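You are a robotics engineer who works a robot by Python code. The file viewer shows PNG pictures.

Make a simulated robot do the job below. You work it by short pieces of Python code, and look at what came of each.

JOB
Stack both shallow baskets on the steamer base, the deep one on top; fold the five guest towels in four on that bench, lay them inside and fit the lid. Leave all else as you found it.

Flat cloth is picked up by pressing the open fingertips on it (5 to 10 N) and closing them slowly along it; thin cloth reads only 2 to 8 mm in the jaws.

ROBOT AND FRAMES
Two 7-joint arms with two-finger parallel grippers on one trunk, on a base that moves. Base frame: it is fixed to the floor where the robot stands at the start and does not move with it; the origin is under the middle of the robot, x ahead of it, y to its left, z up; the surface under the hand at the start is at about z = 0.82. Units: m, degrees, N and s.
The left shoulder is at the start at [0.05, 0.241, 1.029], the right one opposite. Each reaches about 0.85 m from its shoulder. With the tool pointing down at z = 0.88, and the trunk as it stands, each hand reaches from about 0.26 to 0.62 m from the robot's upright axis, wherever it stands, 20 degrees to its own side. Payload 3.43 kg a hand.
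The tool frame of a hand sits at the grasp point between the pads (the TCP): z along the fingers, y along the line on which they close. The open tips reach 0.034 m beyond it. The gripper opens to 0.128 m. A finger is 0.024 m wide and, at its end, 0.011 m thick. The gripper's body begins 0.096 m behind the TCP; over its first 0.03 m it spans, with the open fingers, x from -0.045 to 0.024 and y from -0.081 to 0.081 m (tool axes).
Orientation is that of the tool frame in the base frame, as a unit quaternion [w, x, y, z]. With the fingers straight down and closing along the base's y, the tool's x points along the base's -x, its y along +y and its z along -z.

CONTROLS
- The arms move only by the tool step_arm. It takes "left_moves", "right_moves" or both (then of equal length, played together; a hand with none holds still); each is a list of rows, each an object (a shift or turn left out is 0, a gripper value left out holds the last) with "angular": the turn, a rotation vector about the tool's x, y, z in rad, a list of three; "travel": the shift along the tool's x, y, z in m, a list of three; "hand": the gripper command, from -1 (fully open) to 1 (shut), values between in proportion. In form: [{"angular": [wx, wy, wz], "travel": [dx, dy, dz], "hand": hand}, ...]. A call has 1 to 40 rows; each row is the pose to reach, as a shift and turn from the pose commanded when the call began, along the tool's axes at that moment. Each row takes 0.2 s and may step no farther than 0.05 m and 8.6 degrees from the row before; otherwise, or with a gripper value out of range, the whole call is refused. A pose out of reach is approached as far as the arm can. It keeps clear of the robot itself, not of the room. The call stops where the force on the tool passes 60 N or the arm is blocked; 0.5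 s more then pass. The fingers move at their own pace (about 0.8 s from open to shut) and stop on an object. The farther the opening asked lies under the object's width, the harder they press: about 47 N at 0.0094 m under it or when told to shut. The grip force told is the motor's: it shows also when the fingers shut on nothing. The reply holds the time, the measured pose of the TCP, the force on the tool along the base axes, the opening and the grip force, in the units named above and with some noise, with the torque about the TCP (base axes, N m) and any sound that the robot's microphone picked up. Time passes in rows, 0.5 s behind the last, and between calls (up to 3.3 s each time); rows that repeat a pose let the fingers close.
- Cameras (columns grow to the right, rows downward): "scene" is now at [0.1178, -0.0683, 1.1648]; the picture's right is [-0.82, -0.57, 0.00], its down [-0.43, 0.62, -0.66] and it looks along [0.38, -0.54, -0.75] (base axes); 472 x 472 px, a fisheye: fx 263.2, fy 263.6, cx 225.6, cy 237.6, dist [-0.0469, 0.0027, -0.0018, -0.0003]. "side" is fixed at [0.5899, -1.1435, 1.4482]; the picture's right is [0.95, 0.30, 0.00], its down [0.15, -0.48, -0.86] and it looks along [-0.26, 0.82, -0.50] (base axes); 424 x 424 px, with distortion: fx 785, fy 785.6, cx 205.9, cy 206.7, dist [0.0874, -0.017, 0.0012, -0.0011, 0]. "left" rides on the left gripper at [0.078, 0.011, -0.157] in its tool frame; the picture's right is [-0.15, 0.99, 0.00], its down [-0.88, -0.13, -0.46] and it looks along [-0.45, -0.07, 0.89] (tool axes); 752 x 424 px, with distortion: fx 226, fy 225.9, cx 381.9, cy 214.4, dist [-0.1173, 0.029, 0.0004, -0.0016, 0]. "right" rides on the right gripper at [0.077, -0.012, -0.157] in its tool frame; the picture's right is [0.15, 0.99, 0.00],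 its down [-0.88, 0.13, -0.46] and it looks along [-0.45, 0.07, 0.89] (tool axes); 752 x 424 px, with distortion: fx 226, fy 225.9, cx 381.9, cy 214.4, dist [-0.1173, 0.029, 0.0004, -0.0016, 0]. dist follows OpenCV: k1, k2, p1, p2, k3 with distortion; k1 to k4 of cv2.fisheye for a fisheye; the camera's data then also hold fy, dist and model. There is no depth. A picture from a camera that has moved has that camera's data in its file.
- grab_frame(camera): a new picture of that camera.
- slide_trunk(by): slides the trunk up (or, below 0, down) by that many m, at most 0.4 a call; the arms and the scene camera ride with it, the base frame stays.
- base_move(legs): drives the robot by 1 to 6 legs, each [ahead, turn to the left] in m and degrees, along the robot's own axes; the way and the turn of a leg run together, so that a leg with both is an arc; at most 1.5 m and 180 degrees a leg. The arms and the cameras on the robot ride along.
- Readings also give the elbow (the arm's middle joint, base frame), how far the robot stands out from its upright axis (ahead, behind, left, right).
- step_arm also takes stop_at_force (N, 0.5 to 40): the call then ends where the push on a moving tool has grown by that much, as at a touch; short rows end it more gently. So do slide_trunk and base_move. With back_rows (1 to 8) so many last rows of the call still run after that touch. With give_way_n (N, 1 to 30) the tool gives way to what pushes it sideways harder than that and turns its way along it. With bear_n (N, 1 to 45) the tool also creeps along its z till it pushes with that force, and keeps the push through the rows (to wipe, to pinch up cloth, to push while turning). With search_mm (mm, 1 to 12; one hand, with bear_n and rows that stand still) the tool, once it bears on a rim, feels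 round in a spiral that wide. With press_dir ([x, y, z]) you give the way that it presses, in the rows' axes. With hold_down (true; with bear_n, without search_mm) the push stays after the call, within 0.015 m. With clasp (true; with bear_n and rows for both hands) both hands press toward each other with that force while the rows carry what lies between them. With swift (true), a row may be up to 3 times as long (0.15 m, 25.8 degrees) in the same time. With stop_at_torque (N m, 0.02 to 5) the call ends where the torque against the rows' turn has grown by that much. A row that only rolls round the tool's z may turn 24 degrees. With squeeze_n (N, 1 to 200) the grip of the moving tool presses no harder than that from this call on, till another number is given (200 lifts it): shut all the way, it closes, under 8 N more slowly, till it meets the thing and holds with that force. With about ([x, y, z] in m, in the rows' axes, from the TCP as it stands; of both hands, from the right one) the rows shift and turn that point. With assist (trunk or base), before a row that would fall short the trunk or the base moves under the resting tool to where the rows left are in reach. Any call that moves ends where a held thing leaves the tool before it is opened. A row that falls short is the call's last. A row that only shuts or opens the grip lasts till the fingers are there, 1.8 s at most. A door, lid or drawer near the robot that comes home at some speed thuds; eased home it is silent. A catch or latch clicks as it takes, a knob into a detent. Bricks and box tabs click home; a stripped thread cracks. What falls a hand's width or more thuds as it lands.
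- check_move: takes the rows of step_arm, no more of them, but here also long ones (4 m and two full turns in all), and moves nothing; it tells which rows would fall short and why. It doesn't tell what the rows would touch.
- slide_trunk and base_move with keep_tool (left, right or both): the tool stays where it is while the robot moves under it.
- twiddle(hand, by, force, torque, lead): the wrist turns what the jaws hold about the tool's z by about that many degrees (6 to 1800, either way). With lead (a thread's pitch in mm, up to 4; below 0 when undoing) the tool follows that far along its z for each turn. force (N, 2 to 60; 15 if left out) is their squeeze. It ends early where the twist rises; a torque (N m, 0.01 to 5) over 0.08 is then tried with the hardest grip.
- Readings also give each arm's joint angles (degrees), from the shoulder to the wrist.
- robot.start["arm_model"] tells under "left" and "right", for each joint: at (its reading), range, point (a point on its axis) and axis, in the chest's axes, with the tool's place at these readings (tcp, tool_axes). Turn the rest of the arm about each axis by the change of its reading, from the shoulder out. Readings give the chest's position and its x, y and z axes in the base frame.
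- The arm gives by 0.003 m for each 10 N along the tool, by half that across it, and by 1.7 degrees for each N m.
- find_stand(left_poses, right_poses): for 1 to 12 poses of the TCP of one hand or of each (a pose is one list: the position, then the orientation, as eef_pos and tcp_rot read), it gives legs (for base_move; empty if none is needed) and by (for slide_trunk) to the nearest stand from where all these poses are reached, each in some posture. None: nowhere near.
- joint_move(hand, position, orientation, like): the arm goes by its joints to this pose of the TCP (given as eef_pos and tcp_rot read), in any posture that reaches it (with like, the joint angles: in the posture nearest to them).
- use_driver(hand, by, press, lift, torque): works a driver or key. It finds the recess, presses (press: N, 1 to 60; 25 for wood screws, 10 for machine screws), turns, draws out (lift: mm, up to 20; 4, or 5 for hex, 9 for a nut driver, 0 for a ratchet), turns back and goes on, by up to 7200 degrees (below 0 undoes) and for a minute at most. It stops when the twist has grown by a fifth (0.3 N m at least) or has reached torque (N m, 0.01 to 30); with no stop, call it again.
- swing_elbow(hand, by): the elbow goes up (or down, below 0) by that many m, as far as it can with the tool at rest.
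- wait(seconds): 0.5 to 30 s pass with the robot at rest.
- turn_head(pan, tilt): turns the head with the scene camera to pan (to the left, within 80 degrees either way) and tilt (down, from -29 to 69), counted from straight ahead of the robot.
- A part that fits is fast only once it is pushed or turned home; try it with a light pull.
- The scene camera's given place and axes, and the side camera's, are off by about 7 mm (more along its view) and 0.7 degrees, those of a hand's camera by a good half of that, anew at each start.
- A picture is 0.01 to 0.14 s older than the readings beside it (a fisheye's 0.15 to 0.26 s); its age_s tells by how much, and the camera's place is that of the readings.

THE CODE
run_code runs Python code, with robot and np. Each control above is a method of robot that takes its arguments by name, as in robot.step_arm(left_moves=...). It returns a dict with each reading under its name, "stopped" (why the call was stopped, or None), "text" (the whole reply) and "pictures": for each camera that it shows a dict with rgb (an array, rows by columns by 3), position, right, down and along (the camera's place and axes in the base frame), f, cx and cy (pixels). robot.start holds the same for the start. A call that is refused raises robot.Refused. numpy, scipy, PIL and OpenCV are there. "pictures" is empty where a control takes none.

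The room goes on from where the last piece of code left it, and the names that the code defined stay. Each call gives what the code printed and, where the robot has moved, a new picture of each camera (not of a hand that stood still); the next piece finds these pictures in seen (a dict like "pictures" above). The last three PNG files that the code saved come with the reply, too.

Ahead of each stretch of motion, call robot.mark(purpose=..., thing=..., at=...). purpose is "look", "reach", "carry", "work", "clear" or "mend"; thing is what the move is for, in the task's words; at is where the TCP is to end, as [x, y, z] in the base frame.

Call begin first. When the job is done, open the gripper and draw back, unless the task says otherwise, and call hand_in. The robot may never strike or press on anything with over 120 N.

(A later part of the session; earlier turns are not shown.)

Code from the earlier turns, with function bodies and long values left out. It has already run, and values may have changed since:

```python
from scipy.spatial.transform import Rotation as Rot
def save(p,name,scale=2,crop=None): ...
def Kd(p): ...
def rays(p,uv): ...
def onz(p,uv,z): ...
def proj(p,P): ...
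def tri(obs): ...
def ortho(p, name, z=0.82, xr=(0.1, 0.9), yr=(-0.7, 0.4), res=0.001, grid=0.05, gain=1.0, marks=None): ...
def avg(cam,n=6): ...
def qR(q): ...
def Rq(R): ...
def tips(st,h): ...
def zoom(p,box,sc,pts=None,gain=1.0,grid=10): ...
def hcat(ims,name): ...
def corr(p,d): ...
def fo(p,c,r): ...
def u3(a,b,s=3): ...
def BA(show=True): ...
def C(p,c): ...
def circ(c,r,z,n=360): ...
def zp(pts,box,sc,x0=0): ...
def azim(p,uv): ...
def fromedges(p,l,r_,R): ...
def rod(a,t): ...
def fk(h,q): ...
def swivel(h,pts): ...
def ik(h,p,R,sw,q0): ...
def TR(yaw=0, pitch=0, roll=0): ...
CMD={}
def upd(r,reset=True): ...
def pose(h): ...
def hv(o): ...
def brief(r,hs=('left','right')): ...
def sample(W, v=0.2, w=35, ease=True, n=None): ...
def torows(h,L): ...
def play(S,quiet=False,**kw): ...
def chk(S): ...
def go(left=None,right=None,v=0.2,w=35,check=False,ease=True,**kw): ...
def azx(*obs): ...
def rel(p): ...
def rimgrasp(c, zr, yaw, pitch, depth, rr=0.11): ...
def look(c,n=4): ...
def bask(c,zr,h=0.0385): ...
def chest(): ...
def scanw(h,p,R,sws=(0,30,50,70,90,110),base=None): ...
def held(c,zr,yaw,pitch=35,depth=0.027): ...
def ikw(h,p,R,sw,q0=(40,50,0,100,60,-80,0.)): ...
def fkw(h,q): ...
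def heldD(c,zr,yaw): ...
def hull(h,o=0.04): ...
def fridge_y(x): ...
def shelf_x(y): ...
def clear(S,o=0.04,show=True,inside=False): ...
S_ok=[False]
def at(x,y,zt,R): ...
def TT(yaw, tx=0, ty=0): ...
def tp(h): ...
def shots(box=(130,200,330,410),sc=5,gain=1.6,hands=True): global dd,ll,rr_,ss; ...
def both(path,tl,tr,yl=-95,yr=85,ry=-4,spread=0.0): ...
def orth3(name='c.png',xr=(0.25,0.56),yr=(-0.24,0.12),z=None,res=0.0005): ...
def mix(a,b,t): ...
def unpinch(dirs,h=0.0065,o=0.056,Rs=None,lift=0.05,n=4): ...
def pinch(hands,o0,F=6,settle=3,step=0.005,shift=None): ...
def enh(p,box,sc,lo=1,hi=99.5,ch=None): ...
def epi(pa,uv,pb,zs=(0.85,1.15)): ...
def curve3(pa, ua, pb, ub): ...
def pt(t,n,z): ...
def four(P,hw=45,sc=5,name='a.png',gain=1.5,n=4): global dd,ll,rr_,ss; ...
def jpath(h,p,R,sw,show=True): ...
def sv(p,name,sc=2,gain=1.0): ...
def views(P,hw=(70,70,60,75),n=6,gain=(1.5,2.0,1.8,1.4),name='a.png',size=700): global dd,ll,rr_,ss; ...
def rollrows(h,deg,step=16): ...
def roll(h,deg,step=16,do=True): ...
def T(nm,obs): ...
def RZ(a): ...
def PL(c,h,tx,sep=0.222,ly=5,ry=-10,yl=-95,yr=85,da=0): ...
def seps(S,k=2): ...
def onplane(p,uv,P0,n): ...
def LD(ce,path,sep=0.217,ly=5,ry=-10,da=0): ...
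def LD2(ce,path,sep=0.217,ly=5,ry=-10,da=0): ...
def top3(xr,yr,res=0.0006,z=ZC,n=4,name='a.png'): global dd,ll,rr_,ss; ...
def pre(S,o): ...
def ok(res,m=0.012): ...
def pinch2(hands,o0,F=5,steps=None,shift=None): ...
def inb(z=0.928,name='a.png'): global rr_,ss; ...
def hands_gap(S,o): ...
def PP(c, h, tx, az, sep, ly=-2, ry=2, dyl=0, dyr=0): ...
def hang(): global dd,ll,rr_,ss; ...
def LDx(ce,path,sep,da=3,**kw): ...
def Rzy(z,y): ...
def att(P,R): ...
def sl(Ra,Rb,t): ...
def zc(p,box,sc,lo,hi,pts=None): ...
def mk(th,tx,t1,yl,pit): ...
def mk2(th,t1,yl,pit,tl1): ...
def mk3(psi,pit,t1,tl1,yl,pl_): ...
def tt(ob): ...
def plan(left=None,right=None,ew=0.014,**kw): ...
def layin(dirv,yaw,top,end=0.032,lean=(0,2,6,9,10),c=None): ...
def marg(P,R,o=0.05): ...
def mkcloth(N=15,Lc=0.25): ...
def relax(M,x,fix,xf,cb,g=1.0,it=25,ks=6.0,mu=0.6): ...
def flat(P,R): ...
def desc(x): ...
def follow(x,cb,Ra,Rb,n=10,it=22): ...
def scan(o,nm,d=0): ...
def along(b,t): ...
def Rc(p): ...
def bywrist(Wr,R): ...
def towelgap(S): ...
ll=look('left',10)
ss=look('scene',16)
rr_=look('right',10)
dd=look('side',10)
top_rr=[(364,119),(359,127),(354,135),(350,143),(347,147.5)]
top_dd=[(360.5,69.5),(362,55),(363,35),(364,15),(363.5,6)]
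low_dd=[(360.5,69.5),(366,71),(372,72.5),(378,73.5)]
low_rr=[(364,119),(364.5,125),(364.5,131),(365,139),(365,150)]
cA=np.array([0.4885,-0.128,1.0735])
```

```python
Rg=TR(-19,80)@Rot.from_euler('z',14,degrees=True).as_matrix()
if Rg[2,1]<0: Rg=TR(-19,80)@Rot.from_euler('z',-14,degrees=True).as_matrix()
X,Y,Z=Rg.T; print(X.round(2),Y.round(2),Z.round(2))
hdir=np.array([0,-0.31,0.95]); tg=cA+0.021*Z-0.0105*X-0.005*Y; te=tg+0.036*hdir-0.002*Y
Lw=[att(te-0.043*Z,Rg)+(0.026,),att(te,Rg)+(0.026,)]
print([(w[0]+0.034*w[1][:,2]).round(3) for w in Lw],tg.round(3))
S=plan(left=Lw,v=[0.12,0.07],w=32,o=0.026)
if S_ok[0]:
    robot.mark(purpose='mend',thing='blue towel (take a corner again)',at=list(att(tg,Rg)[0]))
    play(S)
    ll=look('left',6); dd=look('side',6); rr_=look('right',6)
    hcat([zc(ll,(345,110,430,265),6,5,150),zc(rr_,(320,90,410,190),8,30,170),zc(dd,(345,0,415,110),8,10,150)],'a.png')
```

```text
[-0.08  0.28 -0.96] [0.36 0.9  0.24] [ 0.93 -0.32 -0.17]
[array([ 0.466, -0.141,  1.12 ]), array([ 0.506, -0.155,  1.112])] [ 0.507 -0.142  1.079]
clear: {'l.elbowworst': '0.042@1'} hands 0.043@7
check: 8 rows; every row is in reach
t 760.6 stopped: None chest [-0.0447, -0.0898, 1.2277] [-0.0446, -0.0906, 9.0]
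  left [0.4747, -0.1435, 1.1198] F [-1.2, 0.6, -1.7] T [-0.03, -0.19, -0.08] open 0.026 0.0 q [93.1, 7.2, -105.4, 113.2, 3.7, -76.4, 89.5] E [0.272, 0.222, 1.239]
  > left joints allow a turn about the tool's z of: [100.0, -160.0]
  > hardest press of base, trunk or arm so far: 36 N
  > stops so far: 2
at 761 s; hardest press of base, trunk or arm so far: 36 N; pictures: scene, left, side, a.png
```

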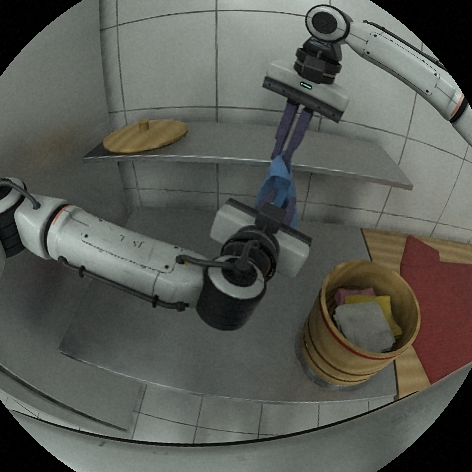

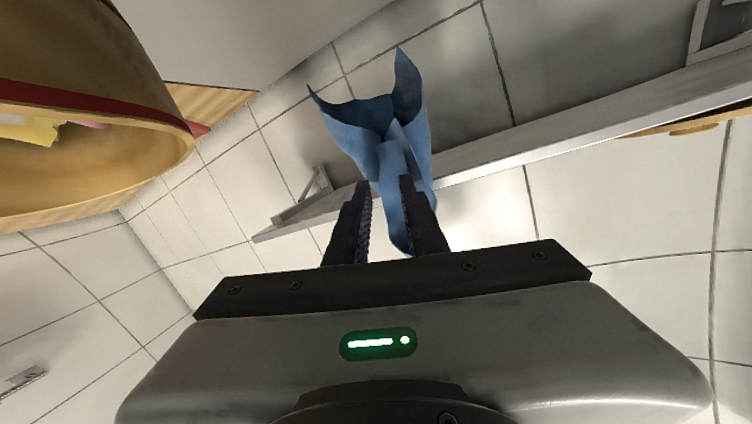

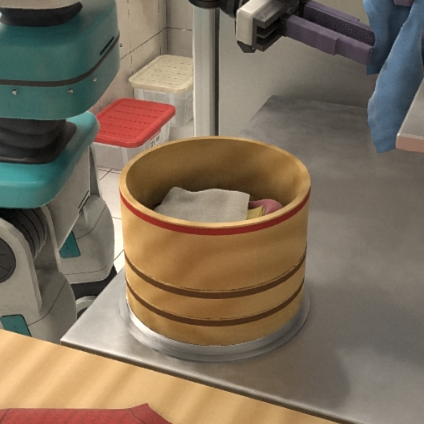

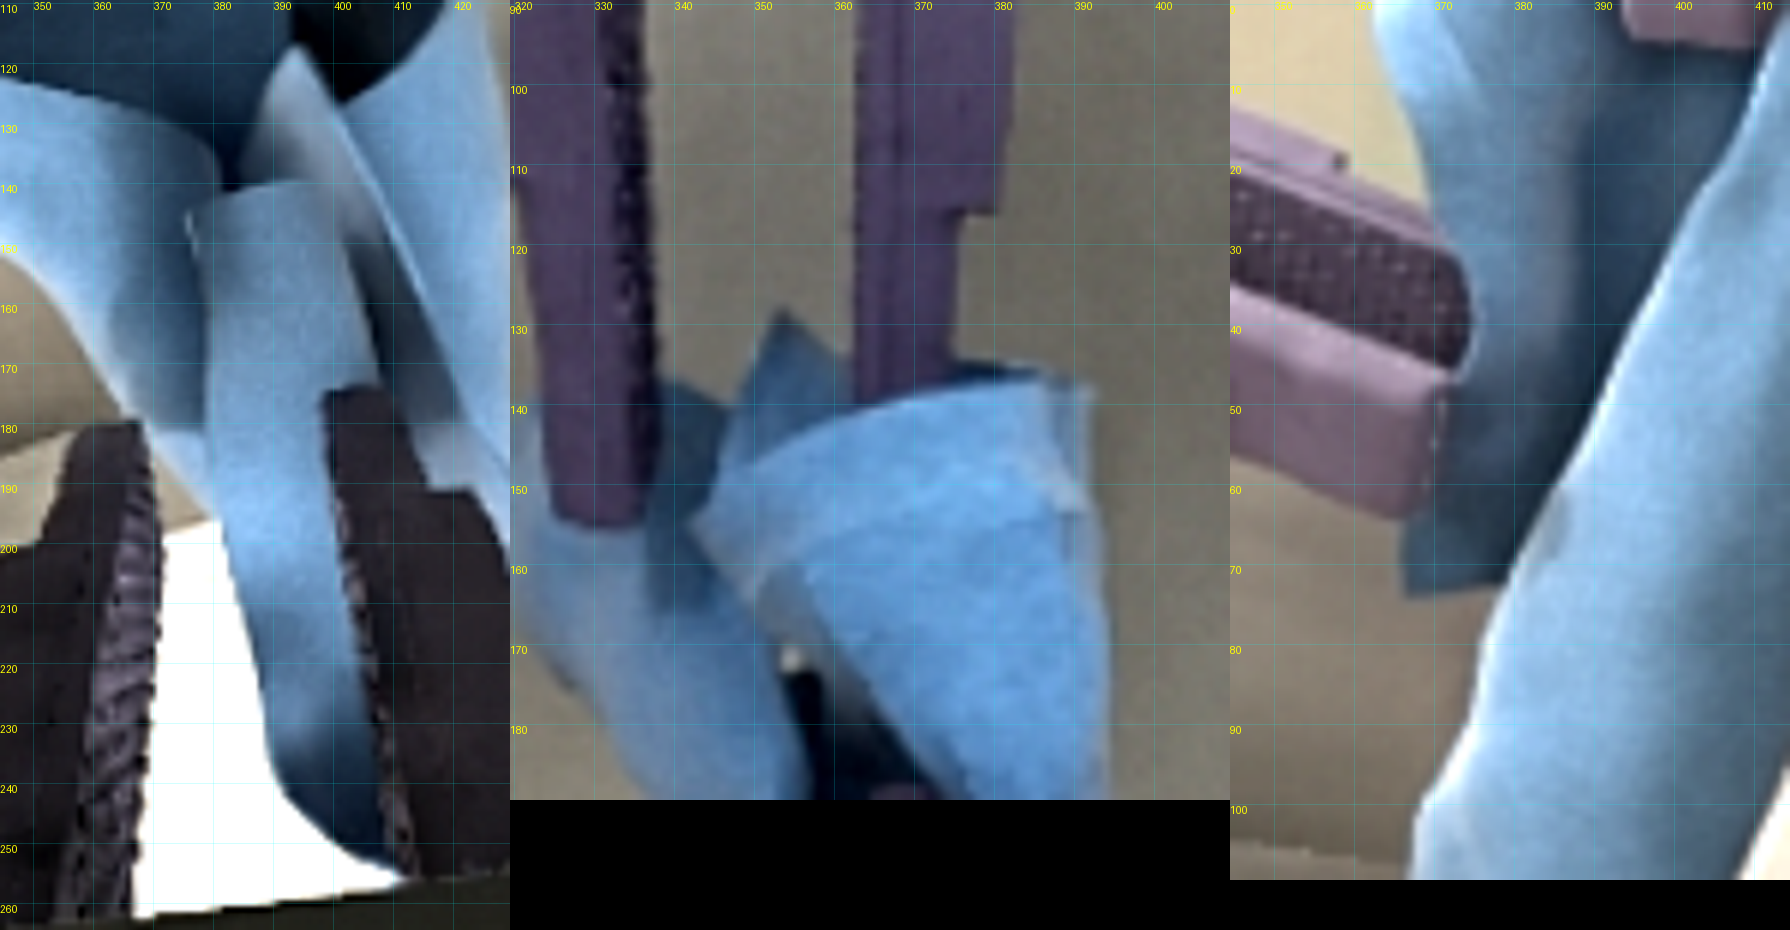

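```python
ll=look('left',8); dd=look('side',8); rr_=look('right',8); ss=look('scene',8)
pl,Rl=pose('left'); tl=lambda q:((q-tp('left'))@Rl).round(4)
cA=T('A',[(ll,(375.7,145)),(rr_,(353,128)),(dd,(366,74))]); print(tl(cA))
for q in curve3(ll,[(378.5,160),(378.7,180),(381,197),(387,220),(390,240)],dd,[(366,74),(367,62),(372,47),(374.5,39),(370,27),(368,17),(362.5,4)]): print(q,tl(q[:3]))
for q in curve3(ll,[(385,142),(397,139.5)],rr_,[(353,128),(358,132),(362,135),(375,137)]): print('low',q,tl(q[:3]))
for q in curve3(ll,[(385,142),(397,139.5)],dd,[(366,74),(372,73),(379,72),(390,71)]): print('low2',q,tl(q[:3]))
zc(ll,(350,100,440,265),9,5,150).save('a.png')
print(tp('right'))
```

```text
A [ 0.4965 -0.141   1.0738] [0.0009 0.0007 0.001 ] | ll [375.7 143.9] rr [352.8 128.6] ss [273.4 216.9] dd [365.6  73.4]
[ 0.043  -0.0007 -0.0065]
[ 0.4972 -0.1443  1.0865  0.    ] [ 0.0298 -0.0005 -0.0071]
[ 0.4997 -0.1523  1.1026  0.    ] [ 0.012  -0.0031 -0.0049]
[ 0.5031 -0.1583  1.1183  0.    ] [-0.005  -0.0037 -0.0025]
[ 0.4987 -0.1592  1.1395  0.    ] [-0.0252 -0.0011 -0.01  ]
[ 0.4927 -0.161   1.157   0.    ] [-0.0419 -0.0008 -0.018 ]
low [ 0.5036 -0.1358  1.0751  0.    ] [ 0.0426  0.0068 -0.0019]
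low [ 0.5101 -0.1276  1.0768  0.0001] [0.0427 0.017  0.0013]
low2 [ 0.5085 -0.1378  1.075   0.    ] [0.0417 0.0067 0.0034]
low2 [ 0.5247 -0.1326  1.0766  0.    ] [0.0403 0.0176 0.0165]
[ 0.53779864 -0.14448953  1.17503746]
at 763 s; hardest press of base, trunk or arm so far: 36 N; pictures: a.png
```

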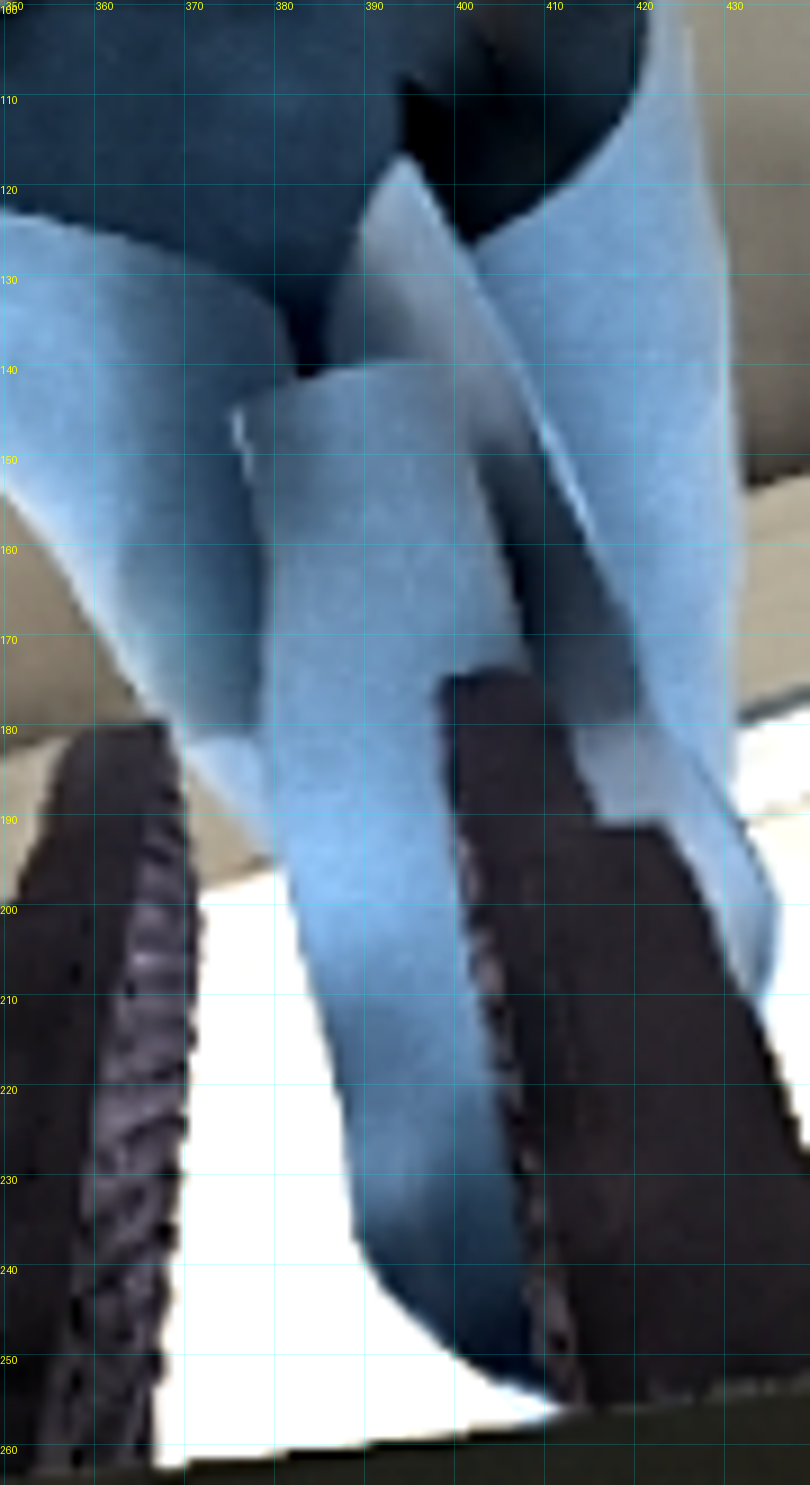

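```python
cA0=np.array([0.4885,-0.128,1.0735]); p,R=CMD['left']; X,Y,Z=R.T
tg=cA0+0.021*Z-0.0105*X+0.003*Y
print(((tg-tp('left'))@R).round(4))
Lw=[(p+0.011*Y+0.007*X-0.002*Z,R,0.026),att(tg,R)+(0.026,)]
S=plan(left=Lw,v=0.06,o=0.026)
if S_ok[0]:
    robot.mark(purpose='mend',thing='blue towel (take a corner again)',at=list(Lw[-1][0]))
    play(S)
    ll=look('left',6); dd=look('side',6); rr_=look('right',6)
    hcat([zc(ll,(345,110,430,265),6,5,150),zc(rr_,(320,90,410,190),8,30,170),zc(dd,(345,0,415,110),8,10,150)],'a.png')
```

```text
[0.0371 0.0109 0.0029]
clear: {} hands 0.047@1
check: 5 rows; every row is in reach
t 764.2 stopped: None chest [-0.0446, -0.0897, 1.2267] [-0.0446, -0.0906, 9.0]
  left [0.4791, -0.1237, 1.088] F [-1.9, 2.5, -0.7] T [0.04, -0.25, -0.49] open 0.026 0.1 q [90.2, 10.1, -109.1, 113.4, -1.9, -74.7, 92.0] E [0.269, 0.238, 1.221]
  > left joints allow a turn about the tool's z of: [110.0, -160.0]
  > hardest press of base, trunk or arm so far: 36 N
  > stops so far: 2
at 765 s; hardest press of base, trunk or arm so far: 36 N; pictures: scene, left, side, a.png
```

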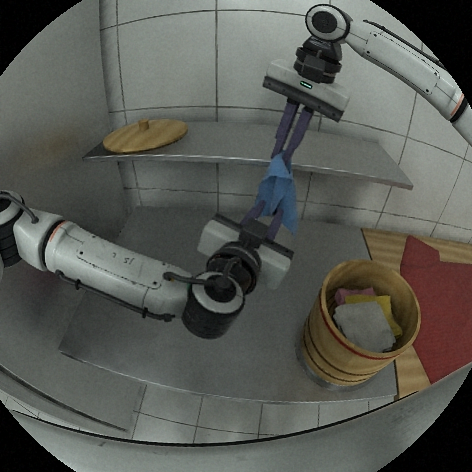

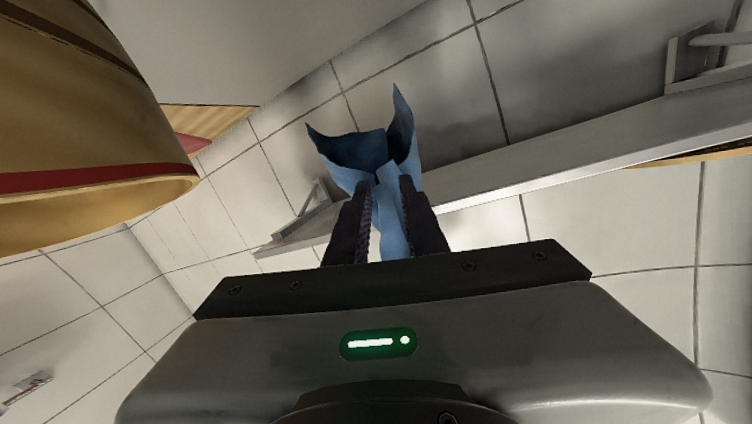

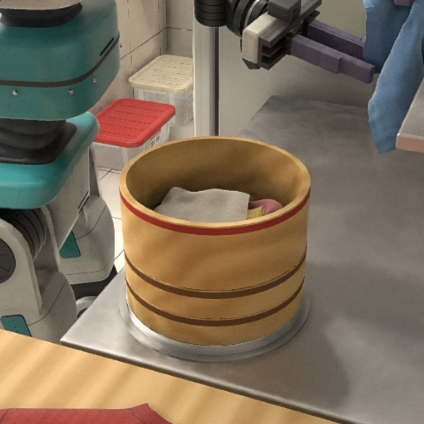

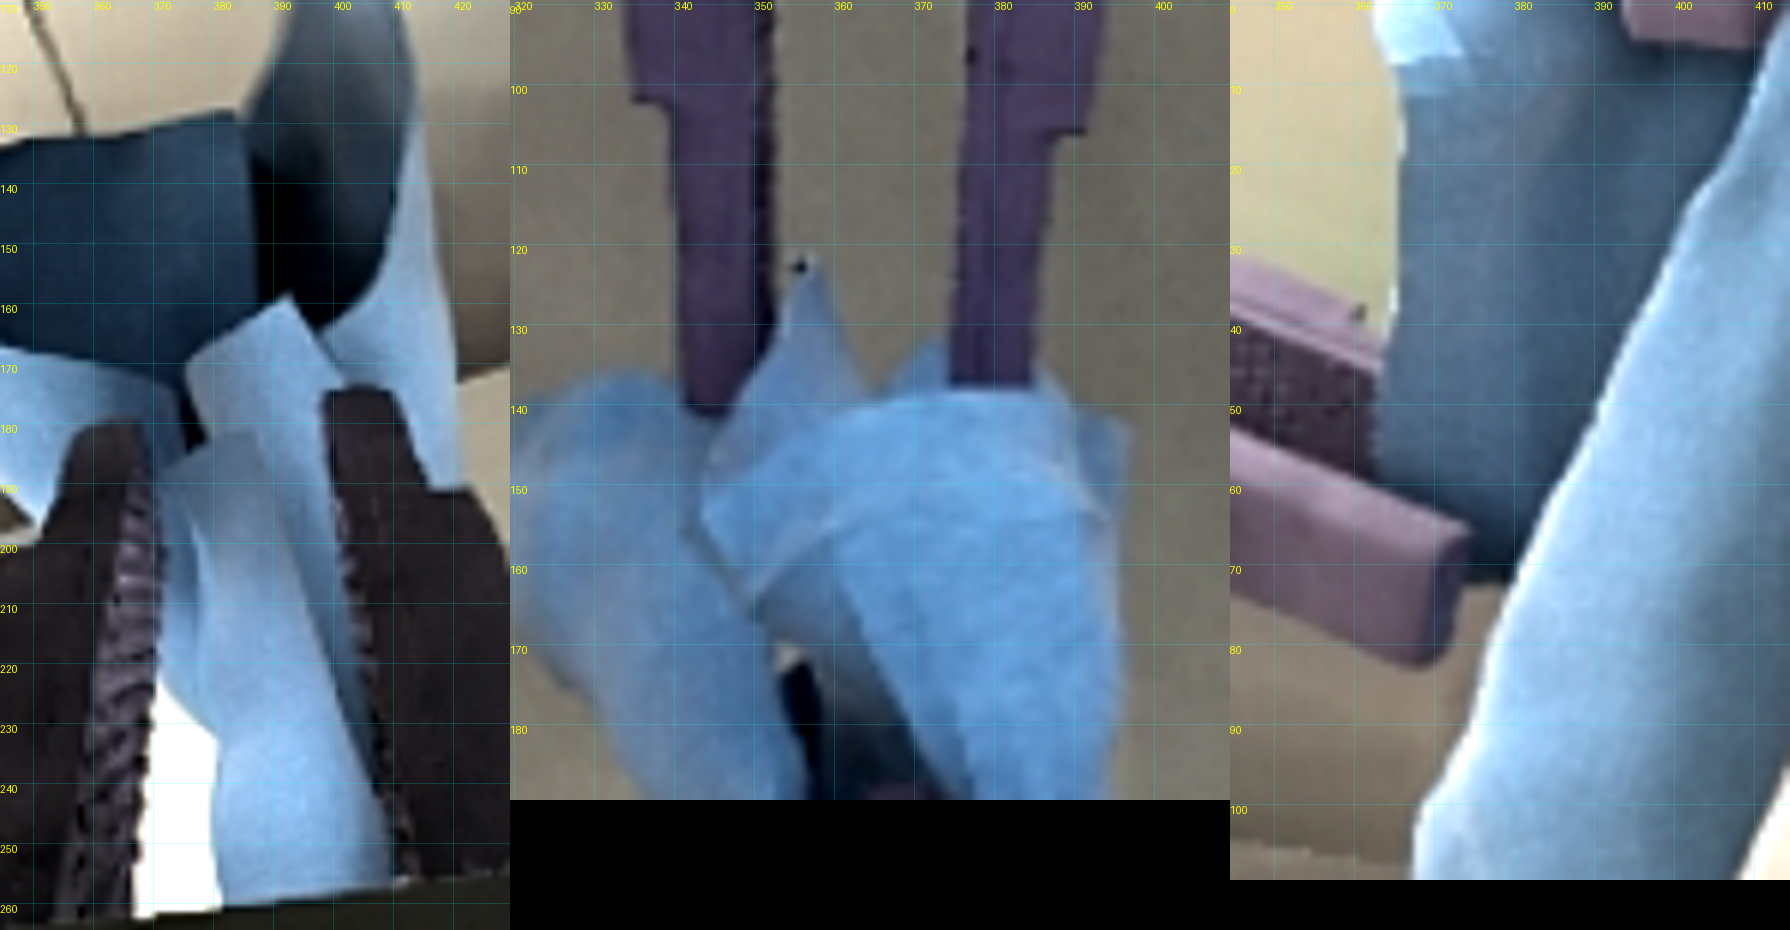

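```python
ll=look('left',8); dd=look('side',8); rr_=look('right',8); ss=look('scene',10)
pl,Rl=pose('left'); tl=lambda q:((q-tp('left'))@Rl).round(4)
cA=T('A',[(ll,(372,188)),(rr_,(356.5,121.5))]); print(tl(cA))
q=T('B',[(ll,(393,158.5)),(rr_,(373.5,132))]); print(tl(q))
for q in curve3(ll,[(376,196),(378,212),(380,235)],dd,[(362,66),(363,58),(363,45),(365,35),(366,18)]): print('hem',q,tl(q[:3]))
for q in curve3(ll,[(380,183.5),(387,181)],rr_,[(356.5,121.5),(360,128),(364,138),(366,145)]): print('low',q,tl(q[:3]))
hcat([zc(ll,(355,145,425,265),10,10,150),zc(ss,(245,160,305,235),14,20,130)],'a.png')
```

```text
A [ 0.4902 -0.1343  1.0735] [0.0004 0.0004] | ll [372.4 187.9] rr [356.2 121.4] ss [270.2 218.4] dd [361.5  71.3]
[ 0.0101 -0.009  -0.0178]
B [ 0.514  -0.1175  1.0586] [0.0002 0.0002] | ll [393.2 158.5] rr [373.4 132. ] ss [260.2 216.5] dd [379.9  79.2]
[0.0271 0.0112 0.0016]
hem [ 0.4902 -0.1342  1.0809  0.    ] [ 0.003  -0.0072 -0.0191]
hem [ 0.4908 -0.1387  1.0948  0.0001] [-0.0116 -0.0079 -0.0195]
hem [ 0.4901 -0.1455  1.1158  0.    ] [-0.0335 -0.0095 -0.0216]
low [ 0.5027 -0.1326  1.0739  0.    ] [ 0.0091 -0.003  -0.0067]
low [ 0.5186 -0.1329  1.0762  0.    ] [0.0055 0.0029 0.0078]
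at 765 s; hardest press of base, trunk or arm so far: 36 N; pictures: a.png
```

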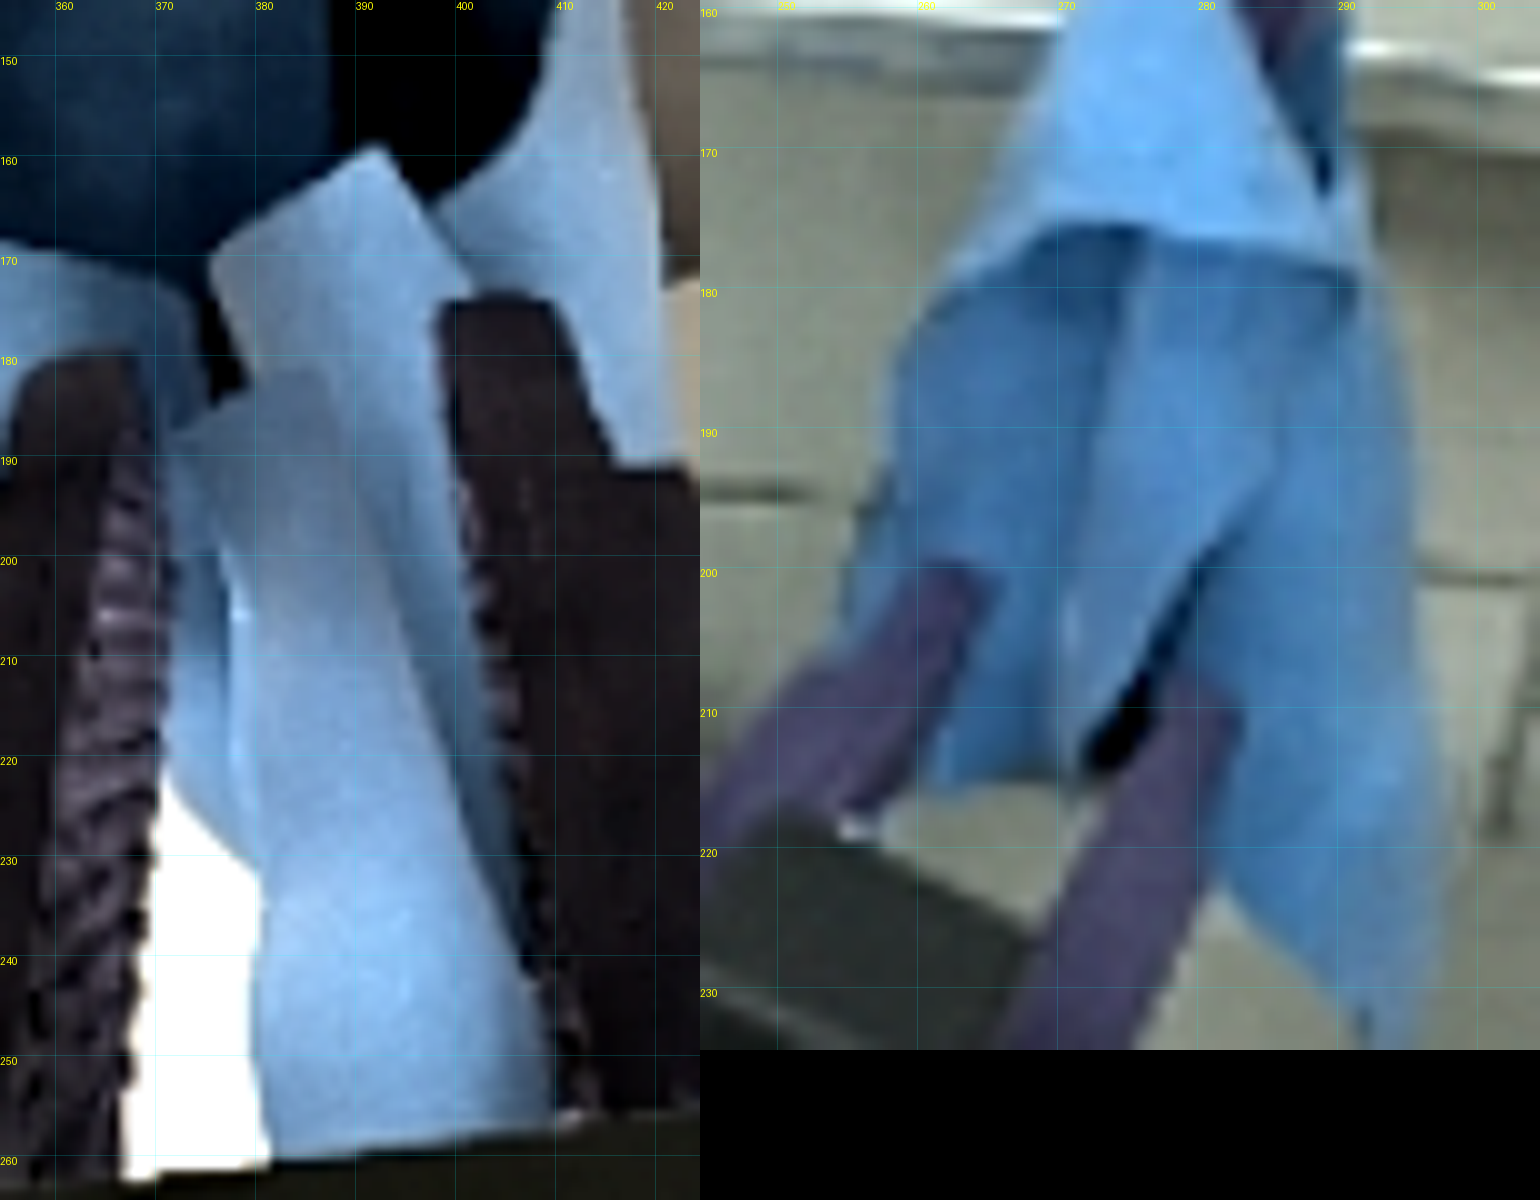

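```python
p,R=CMD['left']; X,Y,Z=R.T; q=p-0.005*Y+0.002*Z
robot.mark(purpose='mend',thing='blue towel (grip the corner)',at=list(q))
r=play({'left':[(q,R,0.0),(q,R,0.0)]})
ll=look('left',6); dd=look('side',6); rr_=look('right',6); ss=look('scene',8)
hcat([zc(ll,(345,130,430,265),7,5,150),zc(rr_,(320,90,410,190),7,30,170),zc(ss,(245,160,305,235),11,20,130)],'a.png')
```

```text
t 765.2 stopped: None chest [-0.0446, -0.0897, 1.2267] [-0.0446, -0.0906, 9.0]
  left [0.4794, -0.128, 1.0864] F [-1.5, 1.7, -1.9] T [-0.04, -0.39, -0.33] open 0.0018 46.7 q [89.8, 9.3, -108.9, 112.7, -1.8, -74.9, 91.9] E [0.27, 0.233, 1.219]
  > left joints allow a turn about the tool's z of: [110.0, -160.0]
  > hardest press of base, trunk or arm so far: 36 N
  > stops so far: 2
at 766 s; hardest press of base, trunk or arm so far: 36 N; pictures: scene, left, side, a.png
```

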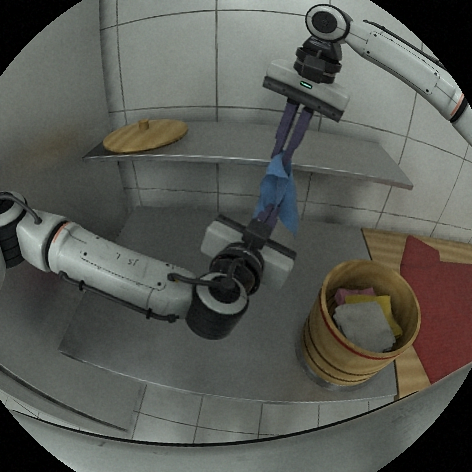

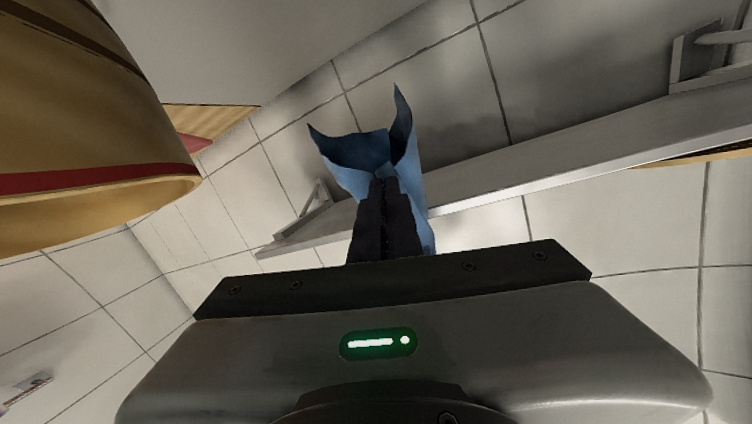

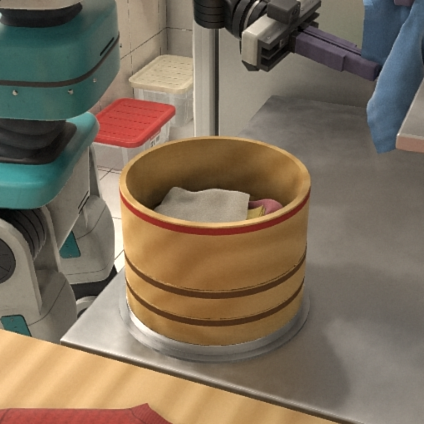

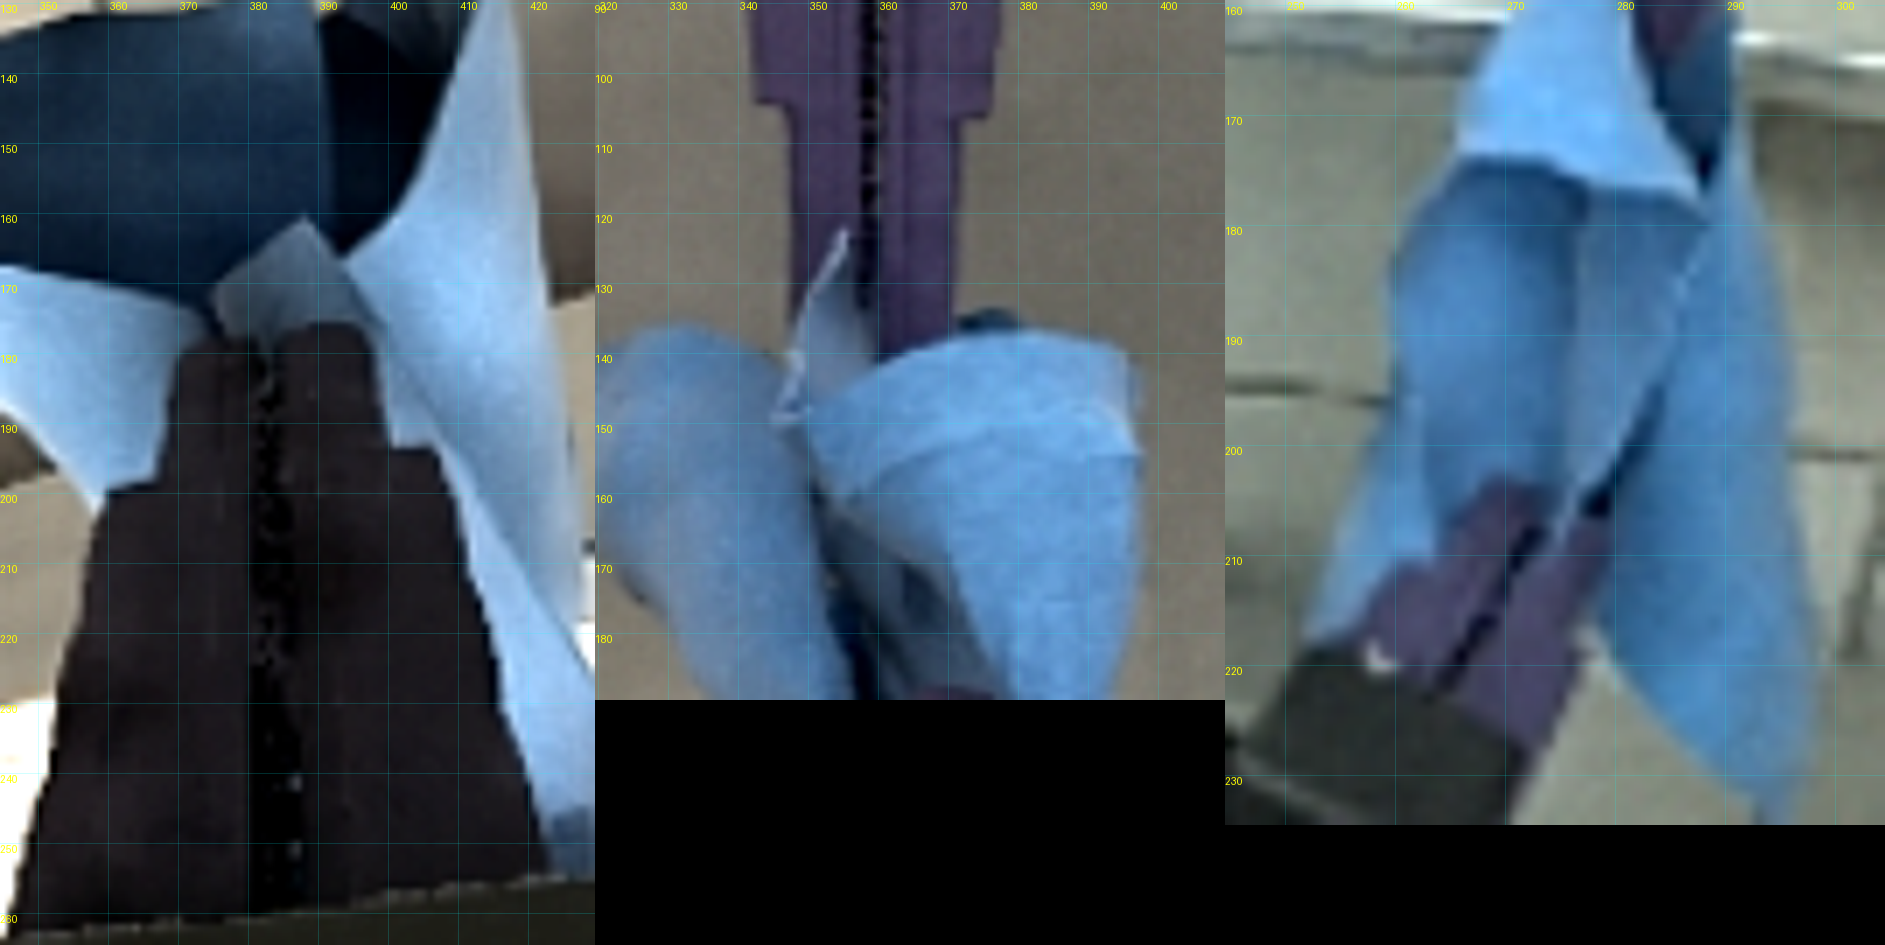

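```python
Rt=RZ(-55)@TT(85,45); Ra=CMD['left'][1]; Rb_=CMD['right'][1]; Rp=TR(52,58)
L1=att((0.497,-0.158,1.112),sl(Ra,Rt,0.55)); R1=att((0.548,-0.122,1.166),Rb_)
print(L1[1].T.round(2), np.linalg.norm(np.array([0.497,-0.158,1.112])-[0.548,-0.122,1.166]))
S1=plan(left=[L1],right=[R1],v=0.1,w=35,o=0.01); ok1=S_ok[0]
Lw=[L1,att((0.495,-0.15,1.114),sl(Ra,Rt,0.6)),att((0.495,-0.095,1.14),sl(Ra,Rt,0.75)),att((0.512,-0.05,1.205),sl(Ra,Rt,0.92)),att((0.52,-0.04,1.24),Rt)]
Rw=[R1,att((0.552,-0.135,1.205),Rb_)+(0.04,),att((0.53,-0.20,1.20),sl(Rb_,Rp,0.3))+(0.04,),att((0.485,-0.19,1.14),sl(Rb_,Rp,0.7))+(0.03,),att((0.455,-0.125,1.095),Rp)+(0.03,)]
S=plan(left=Lw,right=Rw,v=0.16,w=35,o=0.04)
```

```text
[[-0.69 -0.24 -0.68]
 [ 0.12  0.89 -0.43]
 [ 0.72 -0.38 -0.59]] 0.08254089895318555
clear: {'r.shelf': '0.039@9'} hands 0.051@9
check: 9 rows; every row is in reach
clear: {'l.elbowworst': '0.033@16', 'r.shelf': '0.039@7'} hands 0.045@6
check: 22 rows; every row is in reach
at 766 s; hardest press of base, trunk or arm so far: 36 N; pictures: scene, side
```

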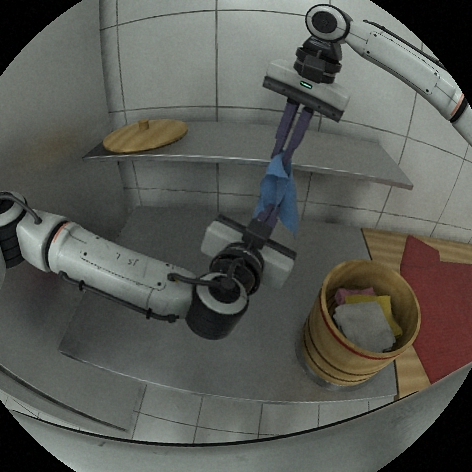

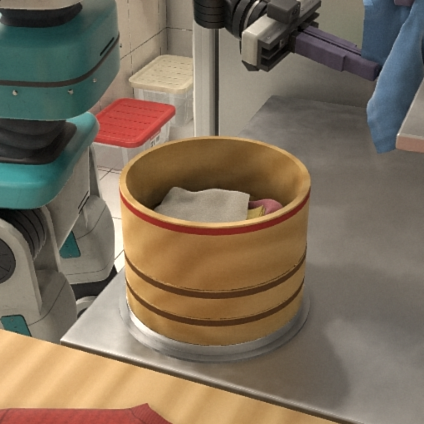

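```python
S1=plan(left=[L1],right=[R1],v=0.1,w=38,o=0.01)
if S_ok[0]:
    robot.mark(purpose='mend',thing='blue towel (hang it by the corner in the left hand)',at=list(Lw[-1][0]))
    S1['left'].append((*S1['left'][-1][:2],None)); S1['right'].append((*S1['right'][-1][:2],0.04))
    r=play(S1)
    S=plan(left=Lw[1:],right=Rw[1:],v=0.16,w=35,o=0.04)
    if S_ok[0] and not r['stopped']:
        play(S)
    views(np.array([0.50,-0.05,1.07]),hw=(110,110,80,110))
```

```text
clear: {'r.shelf': '0.039@8'} hands 0.051@8
check: 8 rows; every row is in reach
t 768.0 stopped: None chest [-0.0445, -0.0897, 1.2309] [-0.0446, -0.0906, 9.0]
  left [0.4731, -0.1444, 1.1333] F [0.6, 1.3, -0.8] T [0.13, -0.1, -0.26] open 0.0018 47.0 q [89.2, 11.0, -82.0, 106.5, 43.6, -70.4, 96.9] E [0.268, 0.241, 1.23]
  right [0.5388, -0.1278, 1.1987] F [0.2, -1.7, -0.5] T [0.24, -0.49, 0.21] open 0.04 0.0 q [114.2, 27.1, -92.6, 74.0, 104.0, -88.5, 83.6] E [0.317, -0.404, 1.347]
  > left joints allow a turn about the tool's z of: [280.0, -120.0]
  > right joints allow a turn about the tool's z of: [90.0, -250.0]
  > hardest press of base, trunk or arm so far: 36 N
  > stops so far: 2
clear: {'l.elbowworst': '0.032@9', 'r.shelf': '0.055@1'} hands 0.056@1
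check: 15 rows; every row is in reach
t 771.6 stopped: None chest [-0.0446, -0.0897, 1.2284] [-0.0446, -0.0906, 9.0]
  left [0.5059, -0.0188, 1.2657] F [0.8, -0.5, 0.2] T [0.27, 0.14, -0.19] open 0.0018 46.5 q [94.9, 22.7, -58.2, 81.9, 92.3, -78.7, 82.5] E [0.241, 0.302, 1.264]
  right [0.4349, -0.1466, 1.1126] F [1.7, -2.3, -0.1] T [0.25, -0.14, 0.49] open 0.0299 0.0 q [94.2, 70.6, -92.7, 134.9, 62.1, -37.4, 35.4] E [0.203, -0.585, 1.236]
  > left joints allow a turn about the tool's z of: [250.0, -90.0]
  > right joints allow a turn about the tool's z of: [140.0, -240.0]
  > hardest press of base, trunk or arm so far: 36 N
  > stops so far: 2
at 773 s; hardest press of base, trunk or arm so far: 36 N; pictures: scene, right, left, side, a.png
```

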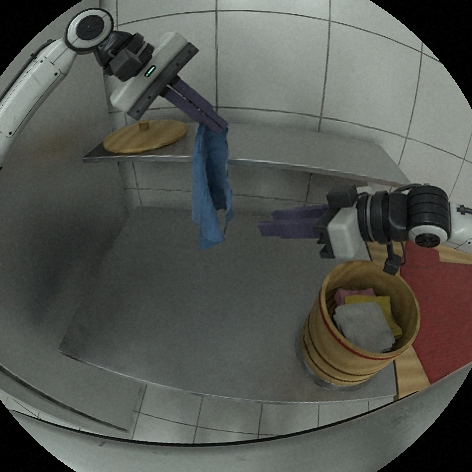

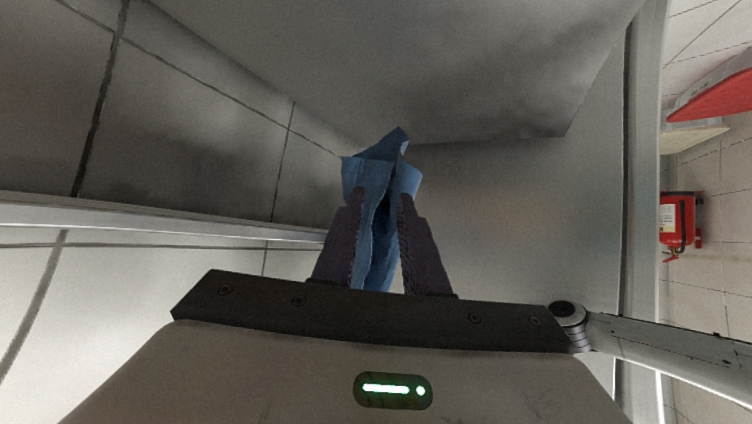

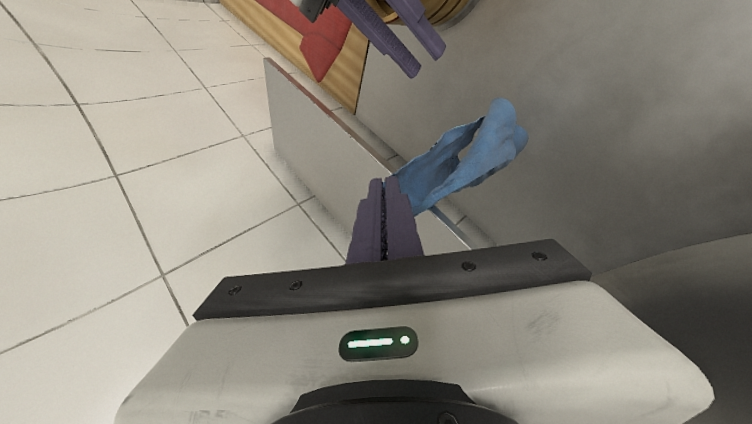

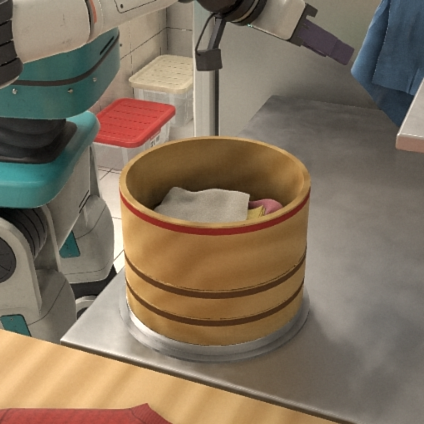

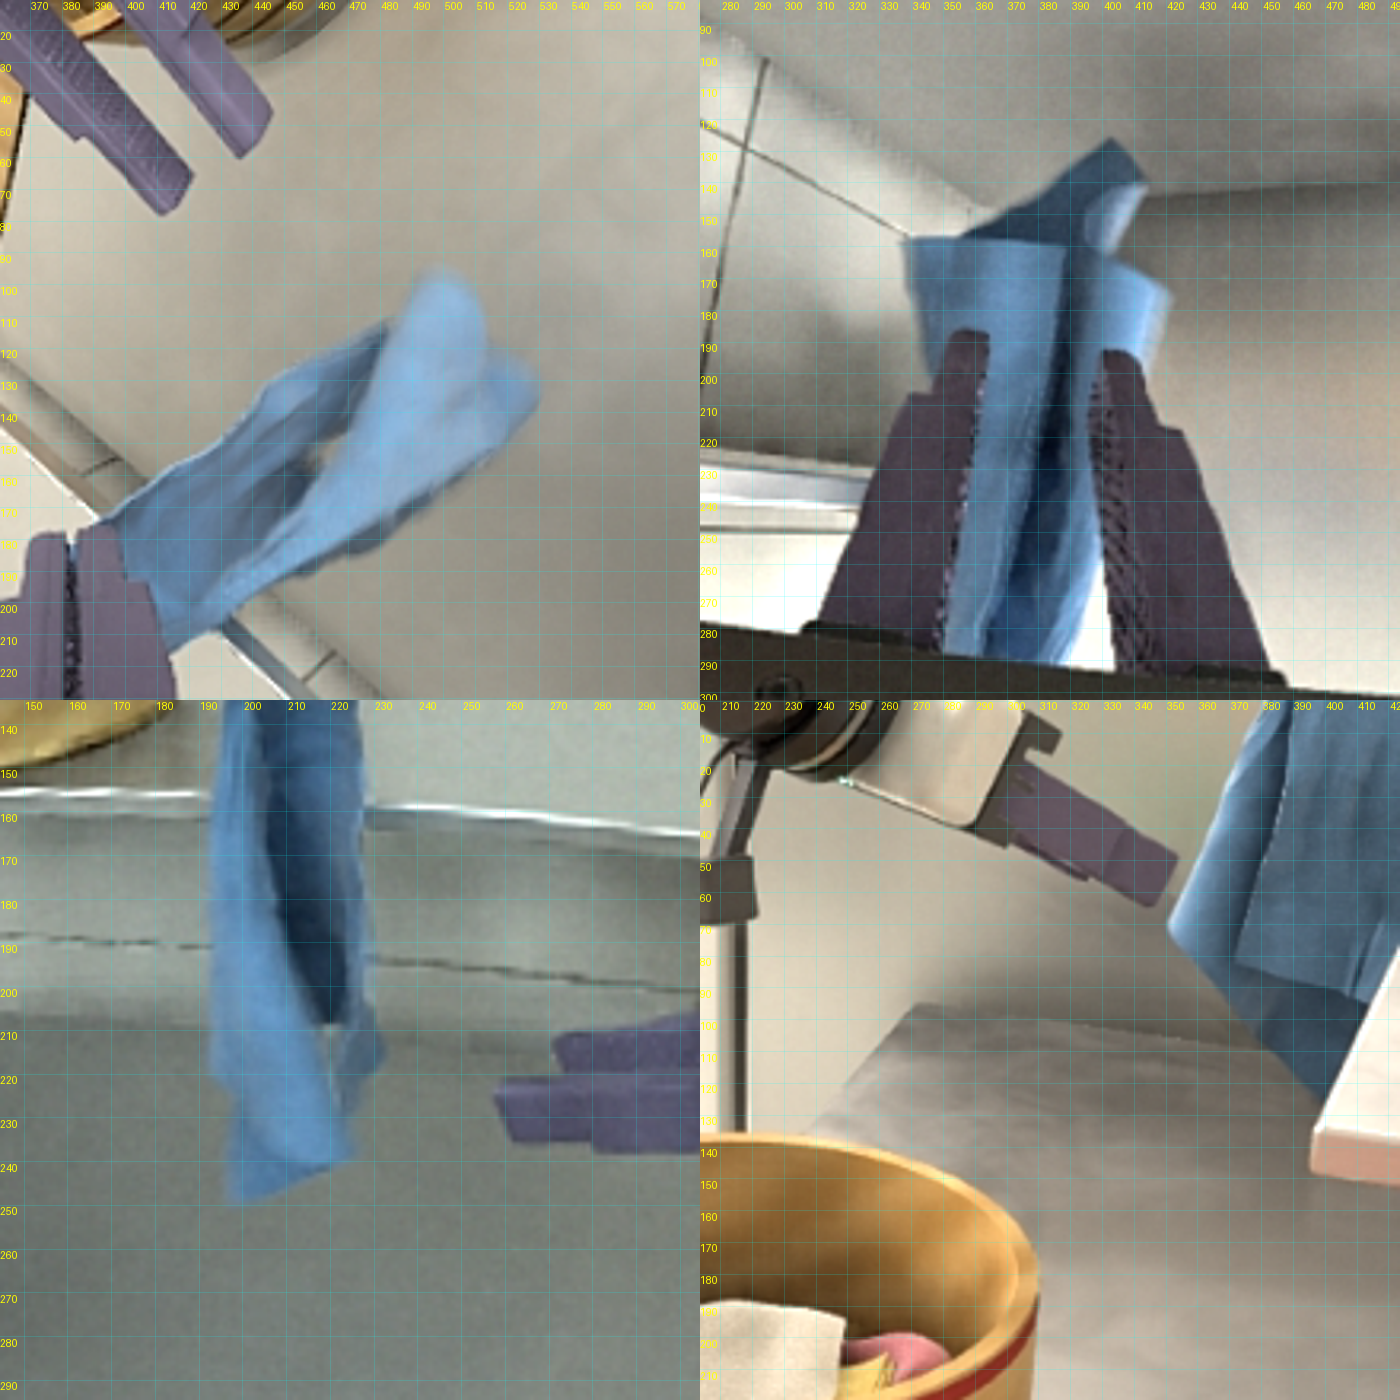

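```python
ll=look('left',10); ss=look('scene',16); rr_=look('right',10); dd=look('side',10)
hcat([zc(ss,(180,110,245,260),9,20,130),zc(ll,(385,85,540,225),8,40,190)],'a.png')
hcat([zc(dd,(340,0,424,130),10,10,150),zc(rr_,(330,115,435,295),8,5,140)],'b.png')
```

```text
at 774 s; hardest press of base, trunk or arm so far: 36 N; pictures: a.png, b.png
```

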